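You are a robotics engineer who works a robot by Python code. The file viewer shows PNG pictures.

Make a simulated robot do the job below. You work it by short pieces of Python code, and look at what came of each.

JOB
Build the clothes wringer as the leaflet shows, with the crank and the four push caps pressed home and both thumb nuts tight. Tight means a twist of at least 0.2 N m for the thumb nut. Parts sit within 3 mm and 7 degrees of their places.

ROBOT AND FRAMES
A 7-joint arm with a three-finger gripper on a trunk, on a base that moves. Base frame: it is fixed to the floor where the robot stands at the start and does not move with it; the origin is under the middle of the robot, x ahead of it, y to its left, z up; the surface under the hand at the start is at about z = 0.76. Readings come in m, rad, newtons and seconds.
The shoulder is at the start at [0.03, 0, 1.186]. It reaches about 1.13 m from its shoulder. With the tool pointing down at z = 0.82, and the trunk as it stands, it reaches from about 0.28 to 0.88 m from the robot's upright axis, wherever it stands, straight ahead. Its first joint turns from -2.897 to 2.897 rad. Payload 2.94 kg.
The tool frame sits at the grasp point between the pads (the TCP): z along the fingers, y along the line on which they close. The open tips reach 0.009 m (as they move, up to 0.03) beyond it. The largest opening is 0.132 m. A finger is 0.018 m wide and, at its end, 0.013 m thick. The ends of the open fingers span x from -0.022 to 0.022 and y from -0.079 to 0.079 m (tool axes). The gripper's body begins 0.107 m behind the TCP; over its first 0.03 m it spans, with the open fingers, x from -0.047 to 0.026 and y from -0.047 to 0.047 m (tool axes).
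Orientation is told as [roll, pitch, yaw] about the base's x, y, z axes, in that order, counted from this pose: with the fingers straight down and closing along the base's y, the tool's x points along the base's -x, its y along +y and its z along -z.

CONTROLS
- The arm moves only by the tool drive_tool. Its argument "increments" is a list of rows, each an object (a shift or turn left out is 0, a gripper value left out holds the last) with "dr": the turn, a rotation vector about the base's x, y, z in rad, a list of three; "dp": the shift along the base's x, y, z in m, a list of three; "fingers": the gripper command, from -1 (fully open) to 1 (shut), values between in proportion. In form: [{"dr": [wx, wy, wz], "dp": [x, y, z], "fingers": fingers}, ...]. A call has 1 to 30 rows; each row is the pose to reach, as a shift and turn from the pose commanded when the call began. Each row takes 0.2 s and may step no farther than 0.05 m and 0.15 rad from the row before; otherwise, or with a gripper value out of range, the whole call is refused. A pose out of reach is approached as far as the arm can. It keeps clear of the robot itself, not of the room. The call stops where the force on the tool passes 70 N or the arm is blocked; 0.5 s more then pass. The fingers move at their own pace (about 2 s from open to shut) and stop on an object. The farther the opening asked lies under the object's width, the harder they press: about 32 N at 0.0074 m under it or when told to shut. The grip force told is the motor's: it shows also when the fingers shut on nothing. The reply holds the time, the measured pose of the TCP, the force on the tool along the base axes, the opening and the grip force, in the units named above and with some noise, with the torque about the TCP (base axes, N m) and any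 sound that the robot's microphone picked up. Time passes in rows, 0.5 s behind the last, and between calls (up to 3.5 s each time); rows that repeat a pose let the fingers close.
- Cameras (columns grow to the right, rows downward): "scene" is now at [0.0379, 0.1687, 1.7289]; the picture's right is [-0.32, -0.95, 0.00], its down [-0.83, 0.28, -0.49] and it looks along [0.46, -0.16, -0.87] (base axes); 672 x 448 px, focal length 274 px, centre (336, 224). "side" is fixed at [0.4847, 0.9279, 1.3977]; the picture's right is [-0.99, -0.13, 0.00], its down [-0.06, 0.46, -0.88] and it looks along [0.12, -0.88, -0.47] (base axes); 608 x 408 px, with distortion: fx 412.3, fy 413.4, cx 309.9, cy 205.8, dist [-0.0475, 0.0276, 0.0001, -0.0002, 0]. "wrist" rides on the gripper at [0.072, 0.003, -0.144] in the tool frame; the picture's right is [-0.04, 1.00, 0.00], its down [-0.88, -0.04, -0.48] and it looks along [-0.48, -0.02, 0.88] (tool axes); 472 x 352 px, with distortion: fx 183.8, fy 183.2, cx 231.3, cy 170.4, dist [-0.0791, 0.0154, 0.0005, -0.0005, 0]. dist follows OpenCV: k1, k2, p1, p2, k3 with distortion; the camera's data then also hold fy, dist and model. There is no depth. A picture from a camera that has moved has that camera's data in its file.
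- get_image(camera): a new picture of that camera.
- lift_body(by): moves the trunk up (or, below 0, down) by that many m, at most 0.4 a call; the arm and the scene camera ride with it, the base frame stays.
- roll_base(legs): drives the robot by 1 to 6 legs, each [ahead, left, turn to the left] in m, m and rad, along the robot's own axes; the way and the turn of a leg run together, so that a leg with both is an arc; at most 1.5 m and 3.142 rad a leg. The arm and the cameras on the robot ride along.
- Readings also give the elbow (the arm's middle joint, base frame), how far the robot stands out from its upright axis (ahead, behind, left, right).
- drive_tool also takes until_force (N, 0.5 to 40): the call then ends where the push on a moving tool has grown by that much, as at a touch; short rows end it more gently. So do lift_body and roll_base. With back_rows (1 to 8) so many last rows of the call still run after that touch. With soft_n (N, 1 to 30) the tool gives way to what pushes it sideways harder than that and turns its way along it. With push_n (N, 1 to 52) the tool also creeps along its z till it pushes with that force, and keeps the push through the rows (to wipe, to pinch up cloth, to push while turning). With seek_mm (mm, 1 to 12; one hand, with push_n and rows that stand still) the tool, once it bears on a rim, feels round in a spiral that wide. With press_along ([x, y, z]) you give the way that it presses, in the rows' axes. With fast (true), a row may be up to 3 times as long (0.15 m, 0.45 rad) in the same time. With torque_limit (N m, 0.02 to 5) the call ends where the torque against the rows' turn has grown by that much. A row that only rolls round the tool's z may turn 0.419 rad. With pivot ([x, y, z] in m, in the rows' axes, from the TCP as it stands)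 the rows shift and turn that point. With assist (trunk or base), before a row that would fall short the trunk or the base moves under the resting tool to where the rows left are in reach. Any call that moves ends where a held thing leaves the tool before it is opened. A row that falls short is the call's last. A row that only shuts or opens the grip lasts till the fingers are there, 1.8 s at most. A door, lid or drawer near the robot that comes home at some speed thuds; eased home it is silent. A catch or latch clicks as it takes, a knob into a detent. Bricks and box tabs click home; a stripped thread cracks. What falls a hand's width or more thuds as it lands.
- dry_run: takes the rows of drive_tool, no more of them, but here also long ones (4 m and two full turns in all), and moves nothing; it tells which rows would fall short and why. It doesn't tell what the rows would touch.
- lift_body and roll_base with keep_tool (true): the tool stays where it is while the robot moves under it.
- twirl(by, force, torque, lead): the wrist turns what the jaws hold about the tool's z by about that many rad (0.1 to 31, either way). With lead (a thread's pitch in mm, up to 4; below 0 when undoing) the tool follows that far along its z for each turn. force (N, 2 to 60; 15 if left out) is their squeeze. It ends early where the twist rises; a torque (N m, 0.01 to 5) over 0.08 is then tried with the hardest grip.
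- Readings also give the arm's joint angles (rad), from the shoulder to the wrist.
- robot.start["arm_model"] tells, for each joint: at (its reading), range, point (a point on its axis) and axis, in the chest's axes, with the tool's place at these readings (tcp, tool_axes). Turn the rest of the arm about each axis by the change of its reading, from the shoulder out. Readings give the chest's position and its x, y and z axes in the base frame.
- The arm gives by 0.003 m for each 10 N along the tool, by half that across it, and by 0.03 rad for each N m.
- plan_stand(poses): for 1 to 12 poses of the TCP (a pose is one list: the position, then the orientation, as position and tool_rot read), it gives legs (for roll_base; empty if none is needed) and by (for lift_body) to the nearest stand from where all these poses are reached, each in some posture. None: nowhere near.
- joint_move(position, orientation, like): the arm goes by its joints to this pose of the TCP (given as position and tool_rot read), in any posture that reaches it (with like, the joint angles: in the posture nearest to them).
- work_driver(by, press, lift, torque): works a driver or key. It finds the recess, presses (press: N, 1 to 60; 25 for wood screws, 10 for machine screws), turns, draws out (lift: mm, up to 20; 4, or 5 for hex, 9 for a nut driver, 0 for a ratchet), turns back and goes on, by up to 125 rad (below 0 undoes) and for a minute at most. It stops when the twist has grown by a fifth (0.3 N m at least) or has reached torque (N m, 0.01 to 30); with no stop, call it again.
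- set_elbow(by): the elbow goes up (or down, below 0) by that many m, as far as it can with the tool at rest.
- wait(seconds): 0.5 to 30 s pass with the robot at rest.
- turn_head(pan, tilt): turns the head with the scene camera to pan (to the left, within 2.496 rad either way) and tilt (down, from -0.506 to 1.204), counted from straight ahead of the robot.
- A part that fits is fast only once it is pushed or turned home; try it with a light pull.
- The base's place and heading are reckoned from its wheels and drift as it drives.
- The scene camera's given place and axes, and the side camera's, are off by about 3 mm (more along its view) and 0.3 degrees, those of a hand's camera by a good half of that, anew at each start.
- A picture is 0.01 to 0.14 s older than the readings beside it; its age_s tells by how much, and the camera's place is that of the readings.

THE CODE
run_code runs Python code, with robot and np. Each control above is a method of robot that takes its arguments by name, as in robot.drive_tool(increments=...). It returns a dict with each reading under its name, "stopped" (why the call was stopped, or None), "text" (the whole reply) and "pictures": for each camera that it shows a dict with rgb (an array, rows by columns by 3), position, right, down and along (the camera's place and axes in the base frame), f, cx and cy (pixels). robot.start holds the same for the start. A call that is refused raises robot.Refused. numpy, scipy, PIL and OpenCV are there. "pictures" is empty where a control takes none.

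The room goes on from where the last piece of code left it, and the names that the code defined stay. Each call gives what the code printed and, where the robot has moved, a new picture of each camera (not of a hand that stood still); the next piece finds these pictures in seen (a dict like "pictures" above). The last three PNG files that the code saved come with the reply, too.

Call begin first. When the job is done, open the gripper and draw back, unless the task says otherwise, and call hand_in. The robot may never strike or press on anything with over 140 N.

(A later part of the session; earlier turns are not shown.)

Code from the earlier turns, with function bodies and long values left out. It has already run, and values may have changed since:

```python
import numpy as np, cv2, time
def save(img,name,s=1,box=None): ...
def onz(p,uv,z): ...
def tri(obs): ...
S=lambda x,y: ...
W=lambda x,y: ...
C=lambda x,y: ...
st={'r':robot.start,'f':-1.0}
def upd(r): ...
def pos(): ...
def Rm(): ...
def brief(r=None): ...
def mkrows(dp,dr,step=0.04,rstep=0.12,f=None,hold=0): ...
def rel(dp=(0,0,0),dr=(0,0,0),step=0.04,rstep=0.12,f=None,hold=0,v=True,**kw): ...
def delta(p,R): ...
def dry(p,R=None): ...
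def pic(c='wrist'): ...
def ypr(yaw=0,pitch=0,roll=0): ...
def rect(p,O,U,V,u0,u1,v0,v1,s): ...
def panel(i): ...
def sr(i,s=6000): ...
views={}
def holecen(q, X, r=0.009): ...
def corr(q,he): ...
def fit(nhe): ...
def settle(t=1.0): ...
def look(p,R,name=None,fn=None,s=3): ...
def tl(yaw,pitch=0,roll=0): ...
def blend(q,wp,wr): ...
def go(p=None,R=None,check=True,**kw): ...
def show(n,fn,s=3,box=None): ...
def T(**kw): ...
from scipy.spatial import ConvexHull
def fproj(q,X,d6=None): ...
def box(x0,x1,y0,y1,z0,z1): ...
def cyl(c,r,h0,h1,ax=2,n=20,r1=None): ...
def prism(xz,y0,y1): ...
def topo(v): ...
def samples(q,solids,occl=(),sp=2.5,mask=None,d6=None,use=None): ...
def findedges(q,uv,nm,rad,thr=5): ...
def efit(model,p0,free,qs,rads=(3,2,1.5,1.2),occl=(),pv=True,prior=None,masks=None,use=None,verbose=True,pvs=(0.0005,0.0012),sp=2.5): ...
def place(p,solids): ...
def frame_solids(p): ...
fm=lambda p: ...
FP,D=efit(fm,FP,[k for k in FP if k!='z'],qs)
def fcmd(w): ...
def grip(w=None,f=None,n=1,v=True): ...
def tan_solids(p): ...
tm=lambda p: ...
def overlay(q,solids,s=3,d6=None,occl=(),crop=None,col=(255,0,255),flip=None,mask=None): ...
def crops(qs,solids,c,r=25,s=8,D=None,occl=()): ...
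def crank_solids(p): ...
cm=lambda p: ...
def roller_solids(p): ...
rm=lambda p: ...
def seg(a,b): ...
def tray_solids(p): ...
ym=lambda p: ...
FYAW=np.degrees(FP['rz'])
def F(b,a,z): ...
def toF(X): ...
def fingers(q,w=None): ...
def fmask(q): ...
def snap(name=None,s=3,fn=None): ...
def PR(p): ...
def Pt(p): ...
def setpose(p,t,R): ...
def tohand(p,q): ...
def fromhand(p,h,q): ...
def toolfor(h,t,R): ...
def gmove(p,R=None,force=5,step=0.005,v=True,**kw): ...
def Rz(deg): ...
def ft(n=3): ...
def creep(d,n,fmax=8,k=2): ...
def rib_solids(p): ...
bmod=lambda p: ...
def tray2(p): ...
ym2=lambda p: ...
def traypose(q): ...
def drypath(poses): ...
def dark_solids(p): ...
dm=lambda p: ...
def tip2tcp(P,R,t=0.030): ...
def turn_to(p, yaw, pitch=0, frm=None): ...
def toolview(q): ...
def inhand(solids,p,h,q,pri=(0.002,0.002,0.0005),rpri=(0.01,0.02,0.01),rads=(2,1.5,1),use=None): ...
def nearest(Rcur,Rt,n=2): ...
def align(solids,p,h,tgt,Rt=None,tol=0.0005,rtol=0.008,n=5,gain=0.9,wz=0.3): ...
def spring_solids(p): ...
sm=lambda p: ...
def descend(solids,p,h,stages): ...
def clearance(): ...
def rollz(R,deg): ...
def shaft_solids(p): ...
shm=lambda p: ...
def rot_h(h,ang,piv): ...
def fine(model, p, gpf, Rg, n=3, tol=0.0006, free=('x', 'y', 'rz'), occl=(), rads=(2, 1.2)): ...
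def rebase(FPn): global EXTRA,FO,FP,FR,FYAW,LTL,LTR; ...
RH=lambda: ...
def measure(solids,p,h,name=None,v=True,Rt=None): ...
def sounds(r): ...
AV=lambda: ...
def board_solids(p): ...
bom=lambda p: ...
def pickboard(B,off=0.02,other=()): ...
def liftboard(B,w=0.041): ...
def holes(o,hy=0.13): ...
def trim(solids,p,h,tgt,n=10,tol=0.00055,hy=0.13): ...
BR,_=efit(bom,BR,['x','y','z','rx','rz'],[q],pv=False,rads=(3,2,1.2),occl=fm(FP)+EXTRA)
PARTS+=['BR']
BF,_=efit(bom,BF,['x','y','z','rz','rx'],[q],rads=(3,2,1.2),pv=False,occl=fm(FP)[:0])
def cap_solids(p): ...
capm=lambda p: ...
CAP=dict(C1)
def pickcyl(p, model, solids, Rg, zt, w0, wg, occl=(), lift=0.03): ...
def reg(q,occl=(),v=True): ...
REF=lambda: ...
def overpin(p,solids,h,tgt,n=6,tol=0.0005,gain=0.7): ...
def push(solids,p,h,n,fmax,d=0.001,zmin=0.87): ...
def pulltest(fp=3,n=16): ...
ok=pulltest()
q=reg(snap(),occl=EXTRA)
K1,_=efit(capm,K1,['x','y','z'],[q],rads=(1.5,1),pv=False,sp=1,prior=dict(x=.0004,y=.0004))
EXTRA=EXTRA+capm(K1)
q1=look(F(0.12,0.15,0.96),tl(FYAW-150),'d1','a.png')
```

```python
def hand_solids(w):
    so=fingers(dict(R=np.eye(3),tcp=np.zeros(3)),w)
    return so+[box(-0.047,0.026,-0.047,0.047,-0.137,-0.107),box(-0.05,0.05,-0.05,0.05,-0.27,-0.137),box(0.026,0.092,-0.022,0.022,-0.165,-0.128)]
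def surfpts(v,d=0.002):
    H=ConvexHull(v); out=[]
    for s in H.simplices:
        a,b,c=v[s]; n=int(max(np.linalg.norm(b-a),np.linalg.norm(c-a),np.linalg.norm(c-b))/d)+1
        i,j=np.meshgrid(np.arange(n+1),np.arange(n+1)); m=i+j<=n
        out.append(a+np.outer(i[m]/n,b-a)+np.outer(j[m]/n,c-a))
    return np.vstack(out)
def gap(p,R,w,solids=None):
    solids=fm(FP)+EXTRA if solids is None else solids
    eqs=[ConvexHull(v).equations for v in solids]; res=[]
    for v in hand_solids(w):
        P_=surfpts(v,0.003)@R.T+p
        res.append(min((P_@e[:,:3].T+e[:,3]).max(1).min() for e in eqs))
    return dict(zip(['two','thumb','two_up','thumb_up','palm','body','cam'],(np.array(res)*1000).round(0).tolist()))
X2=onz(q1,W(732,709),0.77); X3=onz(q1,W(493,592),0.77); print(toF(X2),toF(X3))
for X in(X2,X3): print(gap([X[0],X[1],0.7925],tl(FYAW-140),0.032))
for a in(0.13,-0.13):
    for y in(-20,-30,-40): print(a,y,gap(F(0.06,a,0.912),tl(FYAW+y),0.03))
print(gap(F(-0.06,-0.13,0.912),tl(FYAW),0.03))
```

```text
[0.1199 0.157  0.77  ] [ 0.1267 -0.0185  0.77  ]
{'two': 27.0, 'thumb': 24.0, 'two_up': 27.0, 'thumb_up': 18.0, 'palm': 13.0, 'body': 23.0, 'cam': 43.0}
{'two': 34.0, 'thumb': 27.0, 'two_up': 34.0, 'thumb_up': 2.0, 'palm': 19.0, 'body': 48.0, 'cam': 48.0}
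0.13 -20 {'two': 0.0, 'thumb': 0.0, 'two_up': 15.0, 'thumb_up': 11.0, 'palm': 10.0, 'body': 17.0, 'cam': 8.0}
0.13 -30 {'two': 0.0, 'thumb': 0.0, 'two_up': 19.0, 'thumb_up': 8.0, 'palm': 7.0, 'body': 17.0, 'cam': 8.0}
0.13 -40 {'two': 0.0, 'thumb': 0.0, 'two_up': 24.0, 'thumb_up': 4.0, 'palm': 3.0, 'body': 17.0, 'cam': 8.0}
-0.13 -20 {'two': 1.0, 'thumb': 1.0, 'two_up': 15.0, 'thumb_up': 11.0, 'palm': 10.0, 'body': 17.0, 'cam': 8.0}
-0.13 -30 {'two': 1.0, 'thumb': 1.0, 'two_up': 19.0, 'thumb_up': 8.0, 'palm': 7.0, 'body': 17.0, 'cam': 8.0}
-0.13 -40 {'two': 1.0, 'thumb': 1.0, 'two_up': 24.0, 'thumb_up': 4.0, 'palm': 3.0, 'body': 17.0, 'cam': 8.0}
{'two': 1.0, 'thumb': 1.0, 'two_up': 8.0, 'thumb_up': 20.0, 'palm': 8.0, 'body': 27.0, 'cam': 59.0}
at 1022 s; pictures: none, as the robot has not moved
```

```python
def getcap(X,yaw,w0=0.032,occl=()):
    C=dict(CAP); C.update(x=X[0],y=X[1],z=0.76); Rg=tl(yaw)
    grip(w0,v=False)
    go([X[0],X[1],0.85],Rg,v=False)
    C,q=pickcyl(C,capm,cap_solids,Rg,0.0325,w0,0.012,occl=occl)
    save(crops([q],capm(C),Pt(C)+[0,0,0.008],r=40,s=6),'b.png',1)
    return C,q
def liftcyl(C,solids,wg=0.012,w1=0.024,fn='a.png',lift=0.03):
    grip(w1,v=False); grip(wg,n=2); settle(); q=snap()
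    h0=tohand(C,q); print(h0[0])
    r=rel([0,0,lift],step=0.005,v=False,until_force=4); settle(); q=snap()
    h0=(np.array([0.0003,-0.0002,h0[0][2]]),np.diag([-1.,1,-1]))
    h=inhand(solids,C,h0,q,pri=(0.0005,0.0005,0.0005),rpri=(0.01,0.02,0.001),rads=(1.5,1))
    o=fromhand(C,h,q); print('w',q['raw']['w'])
    save(crops([q],place(o,solids(o)),Pt(o)+[0,0,0.008],r=30,s=8),fn,1)
    return h
go([X2[0],X2[1],0.96],tl(FYAW-140),v=False)
C2,q=getcap(X2,FYAW-140,occl=fm(FP)+EXTRA); print(pos(),q['tcp']-Pt(C2))
```

```text
err mm [ -2.2   1.3 -34.6] mrad [ 2.  4. -2.]
err mm [ 0.6 -0.   0.5] mrad [ 2.  5. -1.]
err mm [  0.5  -0.  -21.5] mrad [ 2.  5. -1.]
err mm [-0.3 -1.5 -0.6] mrad [ 3.  4. -2.]
err mm [-0.  -0.8 -0.4] mrad [ 3.  5. -1.]
err mm [0.7 0.1 1.5] mrad [ 3.  5. -3.]
[ 0.8217 -0.0157  0.7917] [-0.0007 -0.0001  0.031 ]
at 1039 s; pictures: scene, wrist, side, b.png
```

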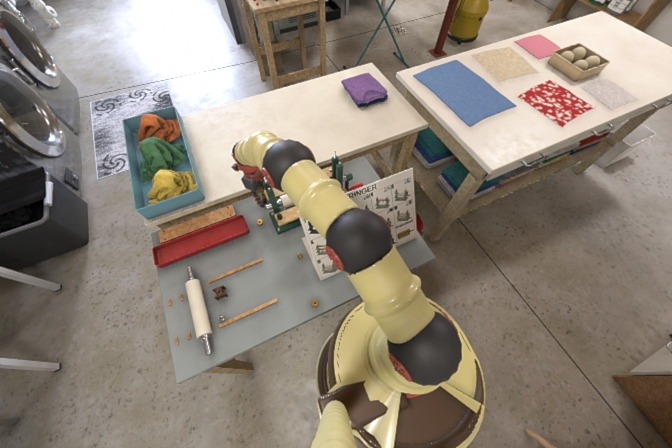

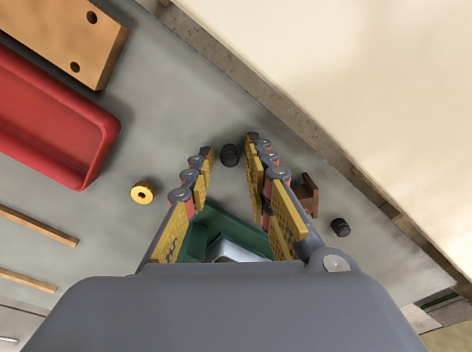

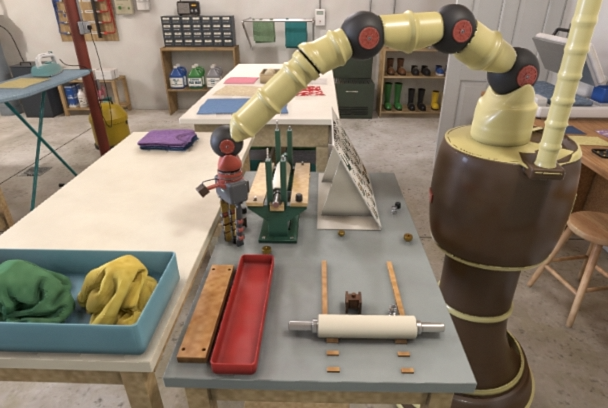

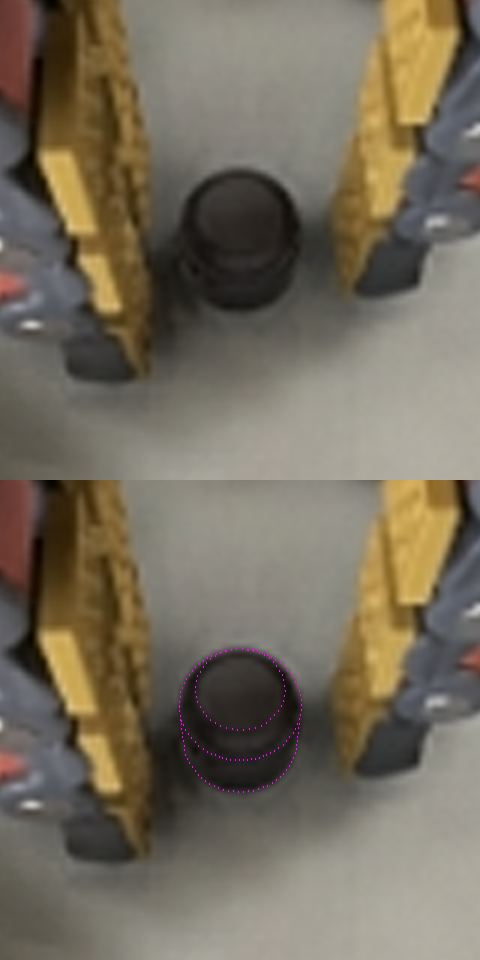

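```python
C2,q=fine(capm,C2,lambda p:Pt(p)+[0,0,0.034],tl(FYAW-140),n=3,tol=0.0008,free=('x','y'),rads=(1.5,1))
hC=liftcyl(C2,cap_solids); print(hC[0])
grip(f=1,v=False)
go([C2['x'],C2['y'],0.98],tl(FYAW-140),v=False)
go(F(0.12,0.157,1.08),tl(FYAW-140),v=False)
go(F(0.09,0.14,1.08),tl(FYAW-22),v=False)
go(F(0.06,0.13,1.08),tl(FYAW-22),v=False)
print(gap(F(0.06,0.13,0.975),tl(FYAW-22),0.02))
go(F(0.06,0.13,0.975),tl(FYAW-22),v=False)
q,o=measure(cap_solids,C2,hC)
save(overlay(q,fm(FP)+bom(BR)+capm(o),3),'b.png',1)
```

```text
err mm [0.7 0.1 3. ] mrad [ 3.  5. -3.]
err mm [-0.9  0.   0. ] mrad [ 3.  4. -2.]
err mm [-0.9  0.  -0. ] mrad [ 3.  4. -2.]
err mm [ 0.1  0.3 -0.6] mrad [ 2.  5. -2.]
p [ 0.8242 -0.0173  0.7936] rpy [ 0.003  0.002 -2.324] F [0.7, 0.4, -0.1] T [-0.02, 0.01, 0.01] w 0.0182 19.3 stop: None ['mean force: [-0.32, -0.11, -0.04]', "joints allow a turn about the tool's z of: [0.349, -5.585]"]
[ 0.0009 -0.0011  0.0344]
x=0.0002(0.3) y=0.0001(0.3) z=0.0343(0.5) rx=0.0010(9.6) ry=0.0002(16.7) rz=-0.0000(1.0) n [54]
w 0.0182
[0.0002 0.0001 0.0343]
{'two': 15.0, 'thumb': 12.0, 'two_up': 20.0, 'thumb_up': 20.0, 'palm': 50.0, 'body': 80.0, 'cam': 71.0}
obj in frame [0.0623 0.1301 0.9396] rot mrad [  -3.    2. -384.] F [ 0.3 -0.  -0.1] T [ 0.01 -0.01  0.  ]
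at 1063 s; pictures: scene, wrist, side, a.png, b.png
```

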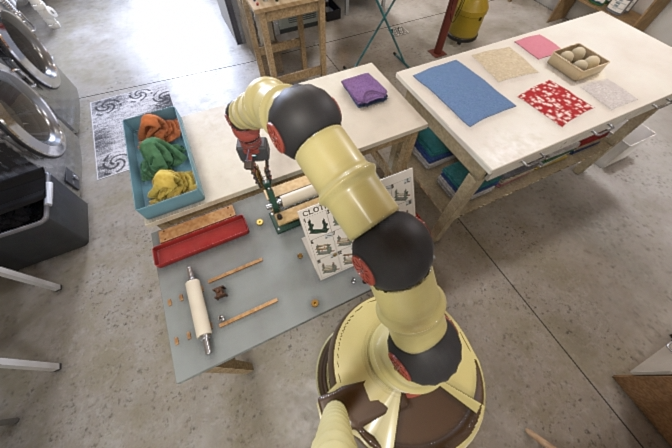

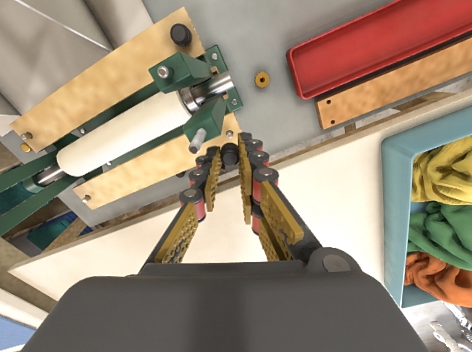

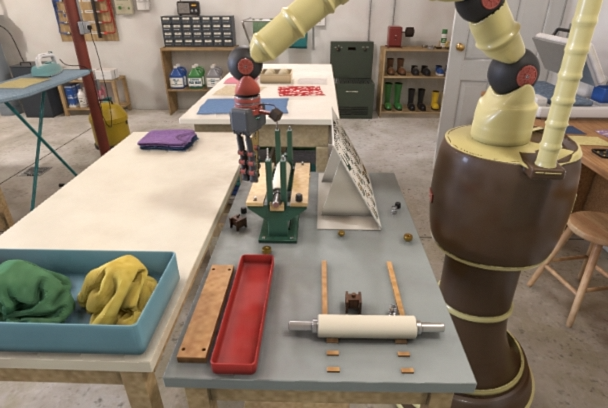

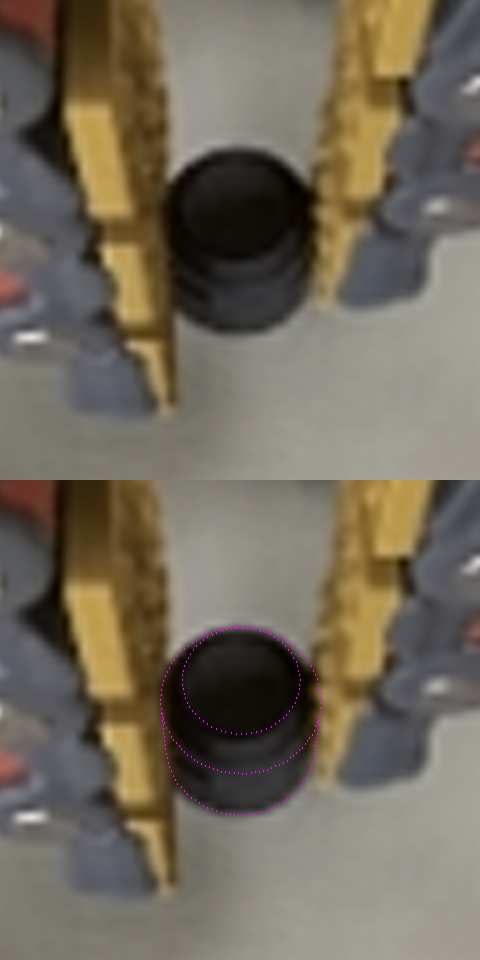

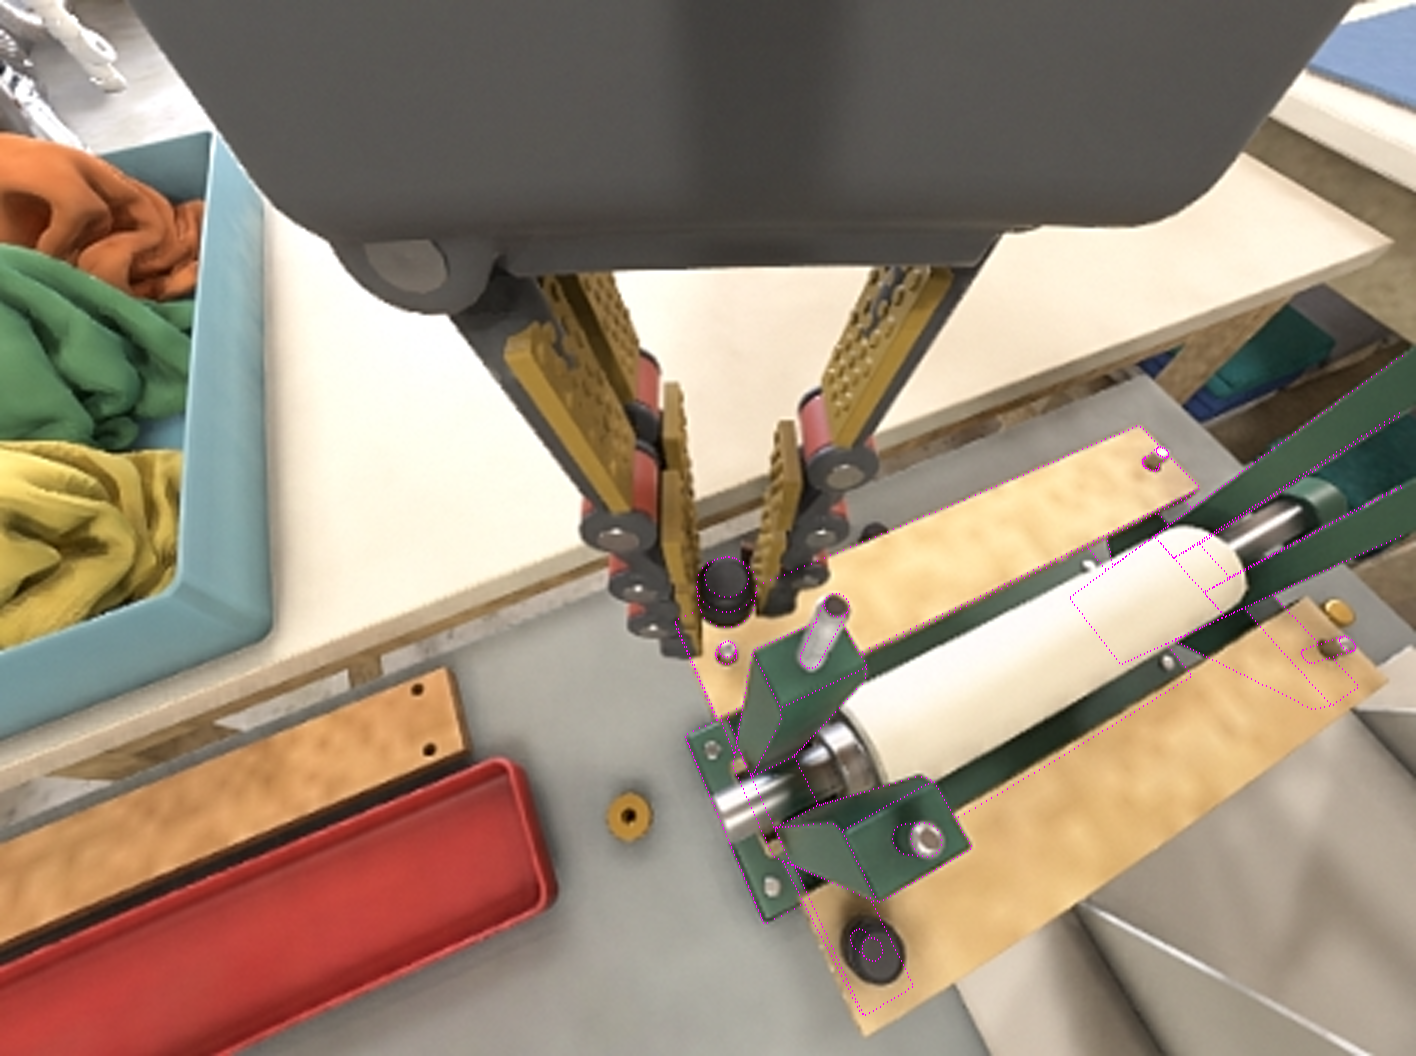

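```python
q,o=overpin(C2,cap_solids,hC,[0.06,0.1301,0.91],n=1)
q,o=overpin(C2,cap_solids,hC,[0.06,0.1301,0.895])
s=pic('side'); save(s['rgb'],'a.png',8,(220,100,330,210))
save(overlay(q,fm(FP)+bom(BR)+capm(o),3),'b.png',1)
```

```text
obj in frame [0.0622 0.1302 0.9397] rot mrad [  -3.    1. -384.] F [ 0.1 -0.1  0.1] T [-0.06  0.03  0.02]
obj in frame [0.06   0.1307 0.91  ] rot mrad [  -3.    0. -383.] F [ 0.1 -0.2  0.1] T [-0.02 -0.02 -0.01]
obj in frame [0.06   0.1307 0.91  ] rot mrad [  -3.    0. -384.] F [-0.2  0.1 -0.2] T [ 0.02 -0.02 -0.01]
obj in frame [0.0592 0.1303 0.8944] rot mrad [  -3.   -0. -384.] F [ 0.   0.  -0.4] T [-0.   -0.04 -0.01]
obj in frame [0.0601 0.1303 0.8955] rot mrad [  -4.    0. -383.] F [-0.3  0.1  0.1] T [ 0.04  0.01 -0.02]
at 1072 s; pictures: scene, wrist, side, a.png, b.png
```

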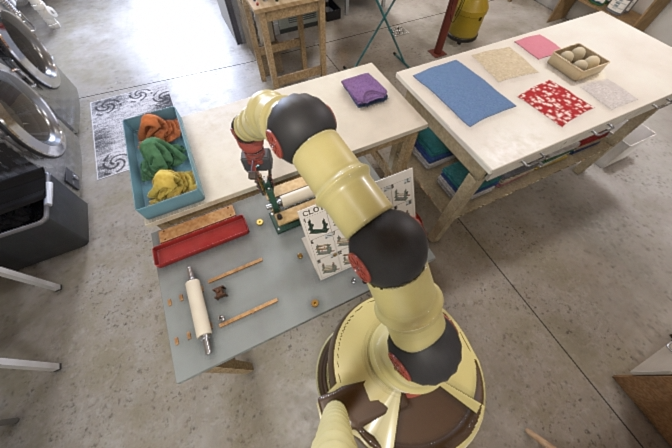

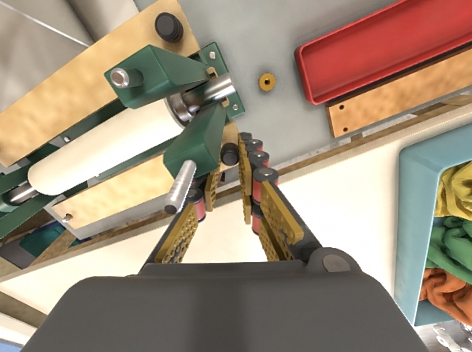

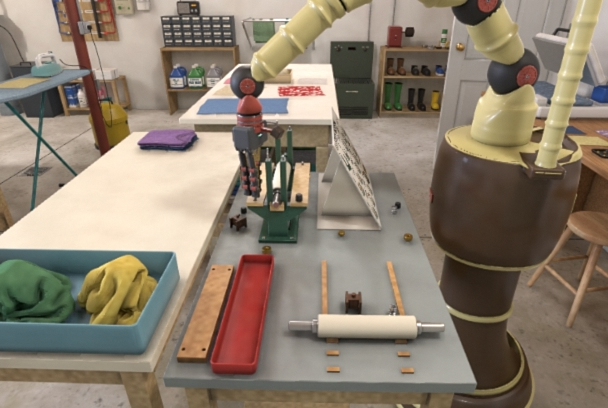

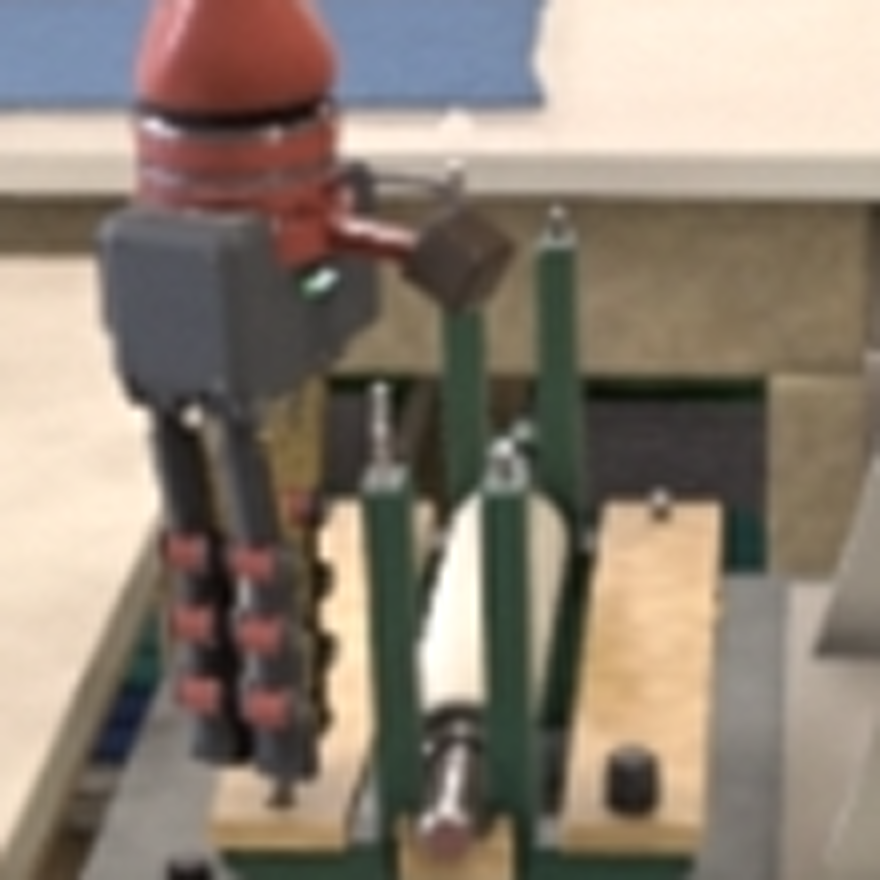

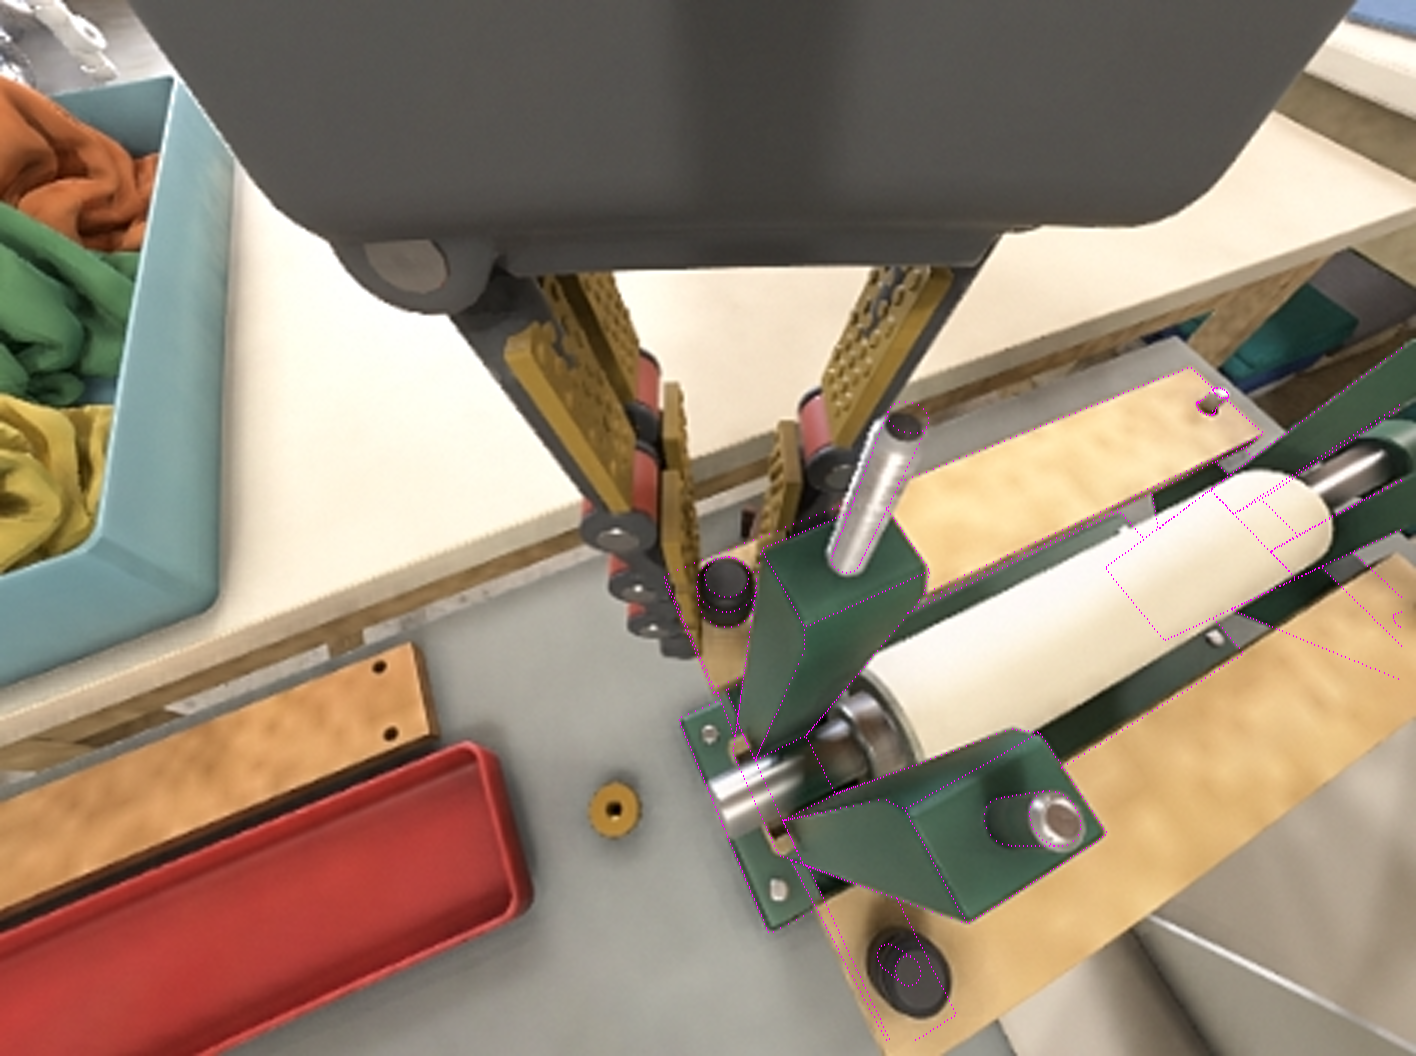

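```python
views['stud_l']=q
def seat(p,h,n=26,fmax=16):
    heard=False
    for i in range(n):
        r=rel([0,0,-0.001],v=False); s=sounds(r)
        q,o=measure(cap_solids,p,h); s+=sounds(st['r'])
        f=np.array(st['r']['mean force'])
        if s: print('SOUND',s); heard=True
        if f[2]>3 and o['z']>0.886: print('on the pin top?'); return False
        if f[2]>fmax or (heard and f[2]>13) or o['z']<0.879: break
    return heard
print(seat(C2,hC))
```

```text
obj in frame [0.0603 0.1298 0.8943] rot mrad [  -3.    0. -383.] F [ 0.  -0.3  0.2] T [ 0.01 -0.04  0.  ]
obj in frame [0.0603 0.1298 0.8943] rot mrad [  -3.    0. -384.] F [ 0.   0.1 -0.3] T [ 0.02 -0.    0.  ]
obj in frame [0.0597 0.1296 0.8931] rot mrad [  -3.   -0. -384.] F [-0.1 -0.2 -0.2] T [-0.02 -0.01 -0.02]
obj in frame [0.0597 0.1301 0.8921] rot mrad [  -3.   -0. -383.] F [-0.2  0.1  0.2] T [ 0.02 -0.01  0.  ]
obj in frame [0.0599 0.1295 0.8909] rot mrad [  -3.   -0. -383.] F [-0.1  0.4 -0.2] T [0.   0.03 0.02]
obj in frame [0.0596 0.1291 0.8901] rot mrad [  -3.   -1. -384.] F [0.4 0.4 0.7] T [0.   0.02 0.  ]
obj in frame [0.0595 0.1295 0.8891] rot mrad [  -3.   -0. -383.] F [ 0.3  0.6 -0. ] T [-0.02 -0.01 -0.03]
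obj in frame [0.0603 0.1294 0.8882] rot mrad [  -3.    0. -383.] F [-0.3  0.4  0.3] T [-0.   -0.03  0.01]
obj in frame [0.0603 0.1298 0.8871] rot mrad [  -3.   -0. -383.] F [-0.1 -0.   0.3] T [ 0.02 -0.    0.  ]
obj in frame [0.0602 0.1301 0.8861] rot mrad [  -4.    0. -383.] F [-0.1 -0.5 -0.1] T [0.02 0.05 0.01]
obj in frame [0.0597 0.1296 0.8852] rot mrad [  -3.   -0. -384.] F [0.1 0.1 0.1] T [-0.01 -0.02  0.01]
obj in frame [0.0596 0.13   0.8841] rot mrad [  -3.   -0. -383.] F [0.2 0.2 0.1] T [-0.02  0.01 -0.02]
obj in frame [0.0598 0.1301 0.8828] rot mrad [  -5.   -1. -384.] F [ 0.5 -1.   0.1] T [-0.03 -0.03  0.03]
obj in frame [0.0595 0.1298 0.8821] rot mrad [  -3.   -1. -383.] F [1.1 0.1 1. ] T [ 0.   -0.08 -0.01]
obj in frame [0.0595 0.1298 0.8821] rot mrad [  -5.   -1. -384.] F [-0.  -0.6  2.3] T [-0.04  0.    0.01]
obj in frame [0.0603 0.1301 0.8822] rot mrad [  -5.   -1. -384.] F [-2.2 -1.1  6.5] T [-0.02  0.03  0.  ]
obj in frame [0.0603 0.1301 0.8821] rot mrad [  -4.   -2. -384.] F [-1.6  0.3  8. ] T [-0.02  0.    0.03]
obj in frame [0.0603 0.1301 0.8821] rot mrad [  -6.   -0. -384.] F [-3.3 -1.6 10.3] T [-0.1   0.1   0.01]
SOUND ['heard: snap']
obj in frame [0.0603 0.13   0.8821] rot mrad [  -6.    0. -383.] F [-3.3 -0.2 11.7] T [-0.07  0.17 -0.01]
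obj in frame [0.0603 0.13   0.8821] rot mrad [  -5.    0. -383.] F [-3.6  0.3 13.6] T [-0.08  0.17  0.02]
True
at 1097 s; pictures: scene, wrist, side
```

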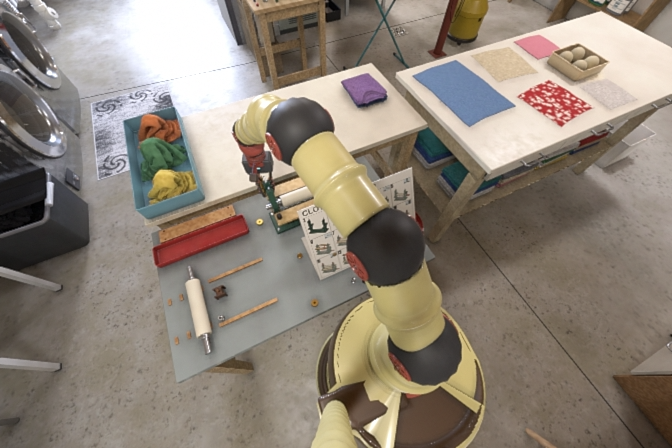

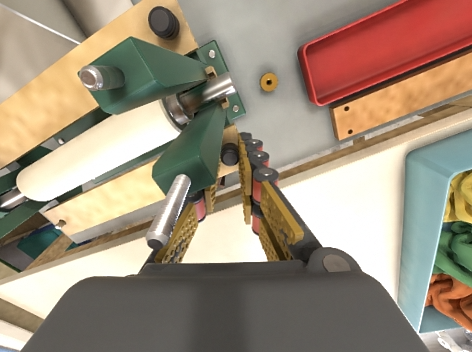

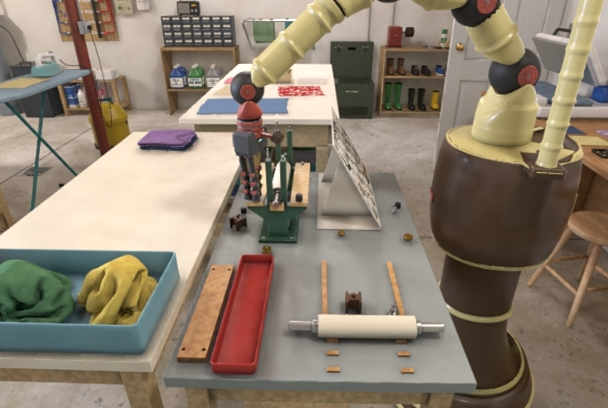

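```python
views['stud_l2']=st['q']
def letgo(b,a,w=0.03,up=0.06):
    ok=pulltest(2.0); print('holds',ok)
    if not ok: return None
    rel([0,0,-0.001],v=False)
    grip(w,n=2,v=False); print(ft(1))
    r=rel([0,0,up],step=0.005,until_force=4,v=False); assert not r['stopped']
    settle(); q=reg(snap(),occl=EXTRA)
    K=dict(CAP); K.update(zip('xyz',F(b,a,0.881)))
    K,_=efit(capm,K,['x','y','z'],[q],rads=(1.5,1),pv=False,sp=1,prior=dict(x=.0004,y=.0004)); print(toF(Pt(K)))
    save(crops([q],fm(FP)+capm(K),Pt(K),r=30,s=8),'a.png',1)
    return K
K2=letgo(0.06,0.13); EXTRA=EXTRA+capm(K2); PARTS.append('K2')
go(F(0.06,0.13,1.08),tl(FYAW-22),v=False)
for y in (-130,-140,-145,160,170):
    print(y,gap([X3[0],X3[1],0.7935],tl(FYAW+y),0.03))
go(F(0.11,0.05,1.08),tl(FYAW-22),v=False)
drypath([(F(0.12,-0.02,1.06),tl(FYAW-80)),(F(0.125,-0.02,1.04),tl(FYAW-150)),(F(0.125,-0.02,0.79),tl(FYAW-150))])
```

```text
z 0.9173 [-3.1  0.5 10.2] []
z 0.9175 [-1.7  0.5  6.3] []
z 0.9178 [-1.1 -0.   3.3] []
z 0.9178 [ 0.4 -0.1  0.7] []
z 0.9173 [ 2.5  2.  -2.3] []
holds True
(array([-0.0847,  0.2214,  0.3   ]), array([-0.0397,  0.0047, -0.01  ]))
reg dTCP mm [-1.1 -0.3 -0.2] mrad [-2.4 -0.8 -0.6]
x=0.7688(0.4) y=-0.0499(0.2) z=0.8818(1.3) n [101]
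[0.0601 0.1301 0.8818]
-130 {'two': 38.0, 'thumb': 26.0, 'two_up': 38.0, 'thumb_up': -1.0, 'palm': 20.0, 'body': 49.0, 'cam': 42.0}
-140 {'two': 34.0, 'thumb': 26.0, 'two_up': 33.0, 'thumb_up': 3.0, 'palm': 20.0, 'body': 49.0, 'cam': 48.0}
-145 {'two': 31.0, 'thumb': 26.0, 'two_up': 31.0, 'thumb_up': 5.0, 'palm': 20.0, 'body': 49.0, 'cam': 51.0}
160 {'two': 26.0, 'thumb': 37.0, 'two_up': 3.0, 'thumb_up': 35.0, 'palm': 20.0, 'body': 50.0, 'cam': 60.0}
170 {'two': 26.0, 'thumb': 34.0, 'two_up': 10.0, 'thumb_up': 32.0, 'palm': 20.0, 'body': 50.0, 'cam': 64.0}
8 every row is in reach
at 1110 s; pictures: scene, wrist, side, a.png
```

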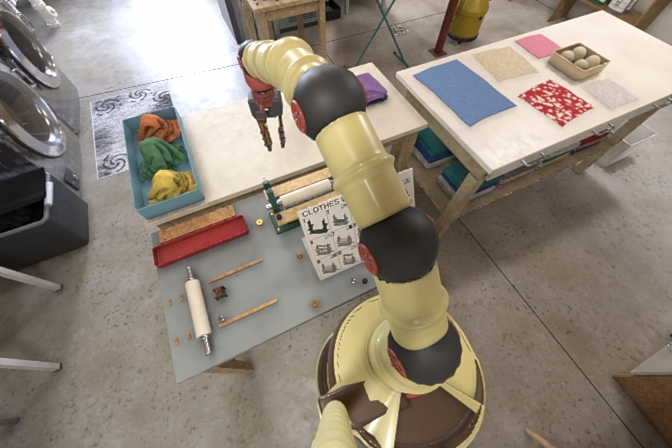

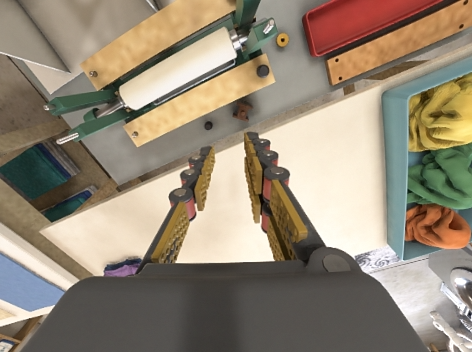

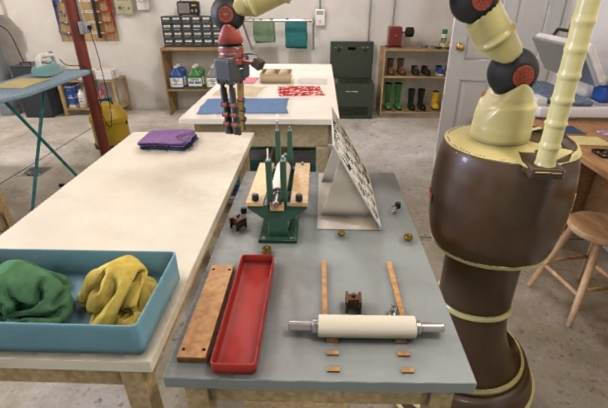

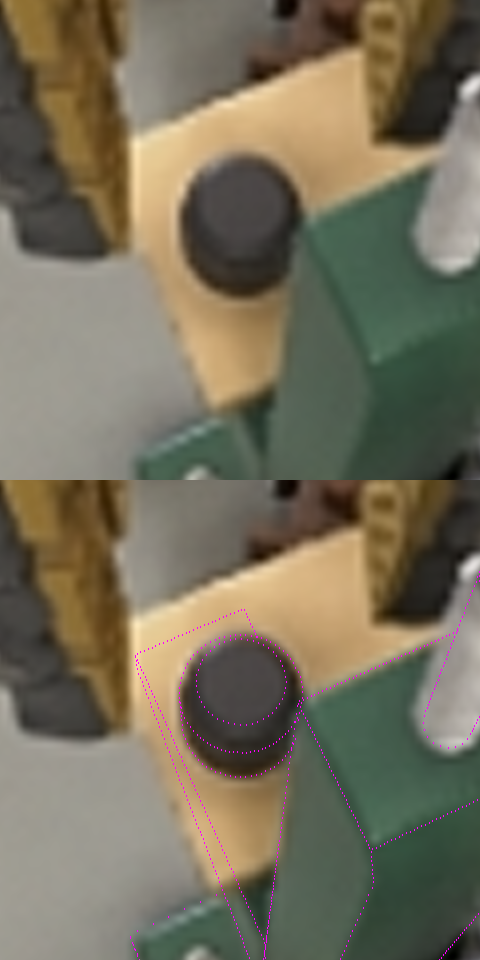

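```python
print(gap([X3[0],X3[1],0.7935],tl(FYAW-160),0.03))
go(F(0.12,-0.02,1.06),tl(FYAW-85),v=False)
go(F(0.126,-0.019,1.03),tl(FYAW-160),v=False); clearance()
go(F(0.126,-0.019,0.93),tl(FYAW-160),v=False); clearance()
def getcap(X,yaw,w0=0.032,occl=()):
    C=dict(CAP); C.update(x=X[0],y=X[1],z=0.76); Rg=tl(yaw)
    grip(w0,v=False)
    r=gmove([X[0],X[1],0.85],Rg,force=4,step=0.005,v=False); assert not r['stopped']
    C,q=pickcyl(C,capm,cap_solids,Rg,0.0335,w0,0.012,occl=occl)
    save(crops([q],capm(C),Pt(C)+[0,0,0.008],r=40,s=6),'b.png',1); print(q['tcp']-Pt(C))
    return C,q
C3,q=getcap(X3,FYAW-160,0.03,occl=fm(FP)+EXTRA); clearance()
```

```text
{'two': 26.0, 'thumb': 26.0, 'two_up': 25.0, 'thumb_up': 14.0, 'palm': 20.0, 'body': 50.0, 'cam': 59.0}
forearm axis to leaflet top 0.353, hand axis 0.300 joints [-0.089, 0.742, 0.304, 0.976, -0.002, 1.114, 2.773]
forearm axis to leaflet top 0.280, hand axis 0.279 joints [-0.087, 0.836, 0.361, 0.969, 0.007, 0.97, 2.754]
err mm [  0.4   0.1 -35.7] mrad [0. 4. 3.]
err mm [ 0.5  0.4 -0. ] mrad [0. 4. 2.]
err mm [  0.5   0.5 -22. ] mrad [0. 4. 2.]
err mm [-0.7  0.3 -0. ] mrad [0. 3. 2.]
[ 0.0007 -0.0003  0.0335]
forearm axis to leaflet top 0.192, hand axis 0.278 joints [-0.089, 1.033, 0.393, 0.878, 0.002, 0.826, 2.768]
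at 1130 s; pictures: scene, wrist, side, b.png
```

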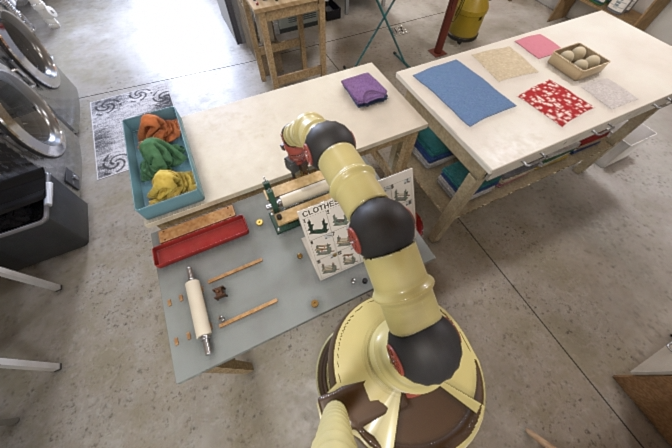

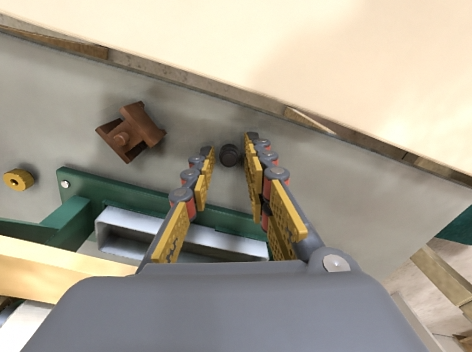

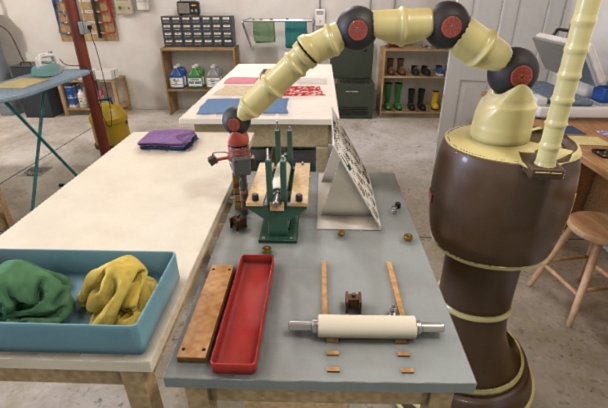

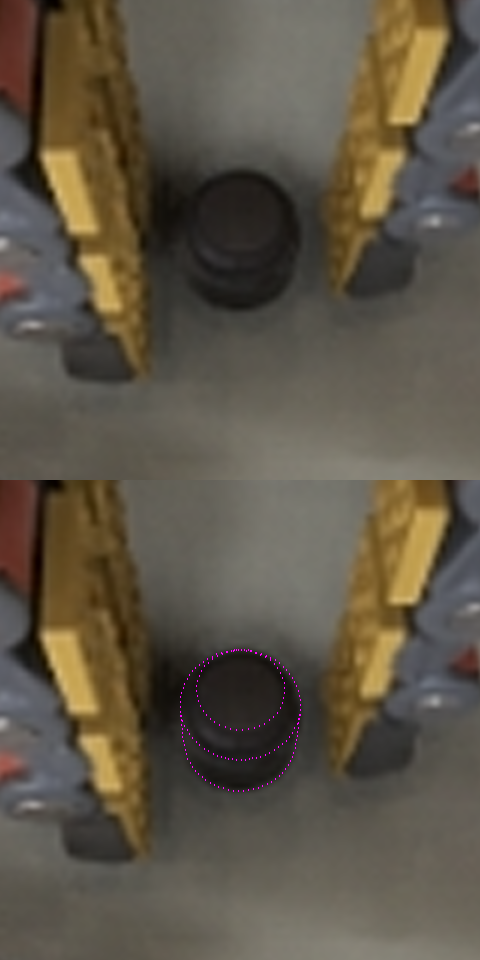

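```python
views['db2']=q
hC=liftcyl(C3,cap_solids); print(hC[0])
grip(f=1,v=False)
go([C3['x'],C3['y'],0.98],tl(FYAW-160),v=False)
go(F(0.12,-0.02,1.075),tl(FYAW-150),v=False)
go(F(0.10,-0.07,1.08),tl(FYAW-80),v=False)
go(F(0.06,-0.13,1.08),tl(FYAW-22),v=False)
print(gap(F(0.06,-0.13,0.975),tl(FYAW-22),0.02))
go(F(0.06,-0.13,0.975),tl(FYAW-22),v=False)
q,o=measure(cap_solids,C3,hC)
save(crops([q],fm(FP)+bom(BR)+capm(o),F(0.06,-0.13,0.887),r=35,s=8),'b.png',1)
q,o=overpin(C3,cap_solids,hC,[0.06,-0.1301,0.91],n=1)
q,o=overpin(C3,cap_solids,hC,[0.06,-0.1301,0.895]); views['stud_r']=q
save(overlay(q,fm(FP)+bom(BR)+capm(o),3),'c.png',1)
```

```text
p [ 0.8516 -0.1906  0.7929] rpy [ 0.003  0.    -2.677] F [0.9, 0.6, -0.1] T [0.0, -0.03, 0.0] w 0.0184 21.3 stop: None ['mean force: [-0.06, -0.04, -0.28]', "joints allow a turn about the tool's z of: [0.175, -5.76]"]
[-0.0004  0.0003  0.0331]
x=-0.0002(0.3) y=0.0001(0.3) z=0.0329(0.5) rx=0.0008(9.6) ry=0.0019(16.3) rz=0.0000(1.0) n [56]
w 0.0184
[-0.0002  0.0001  0.0329]
{'two': 15.0, 'thumb': 12.0, 'two_up': 20.0, 'thumb_up': 20.0, 'palm': 50.0, 'body': 80.0, 'cam': 71.0}
obj in frame [ 0.0589 -0.1307  0.9418] rot mrad [  -3.    3. -384.] F [0.  0.2 0.2] T [ 0.03 -0.    0.01]
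obj in frame [ 0.0589 -0.1307  0.9418] rot mrad [  -3.    3. -384.] F [0.2 0.  0.2] T [-0.   -0.01 -0.01]
obj in frame [ 0.0601 -0.1295  0.9093] rot mrad [  -3.    3. -384.] F [ 0.  -0.1  0. ] T [-0.03  0.01  0.  ]
obj in frame [ 0.0601 -0.1295  0.9093] rot mrad [  -3.    3. -384.] F [-0.3  0.  -0. ] T [ 0.    0.01 -0.02]
obj in frame [ 0.0597 -0.1301  0.8947] rot mrad [  -3.    1. -384.] F [-0.1  0.1 -0.1] T [0.01 0.02 0.  ]
at 1155 s; pictures: scene, wrist, side, a.png, b.png, c.png
```

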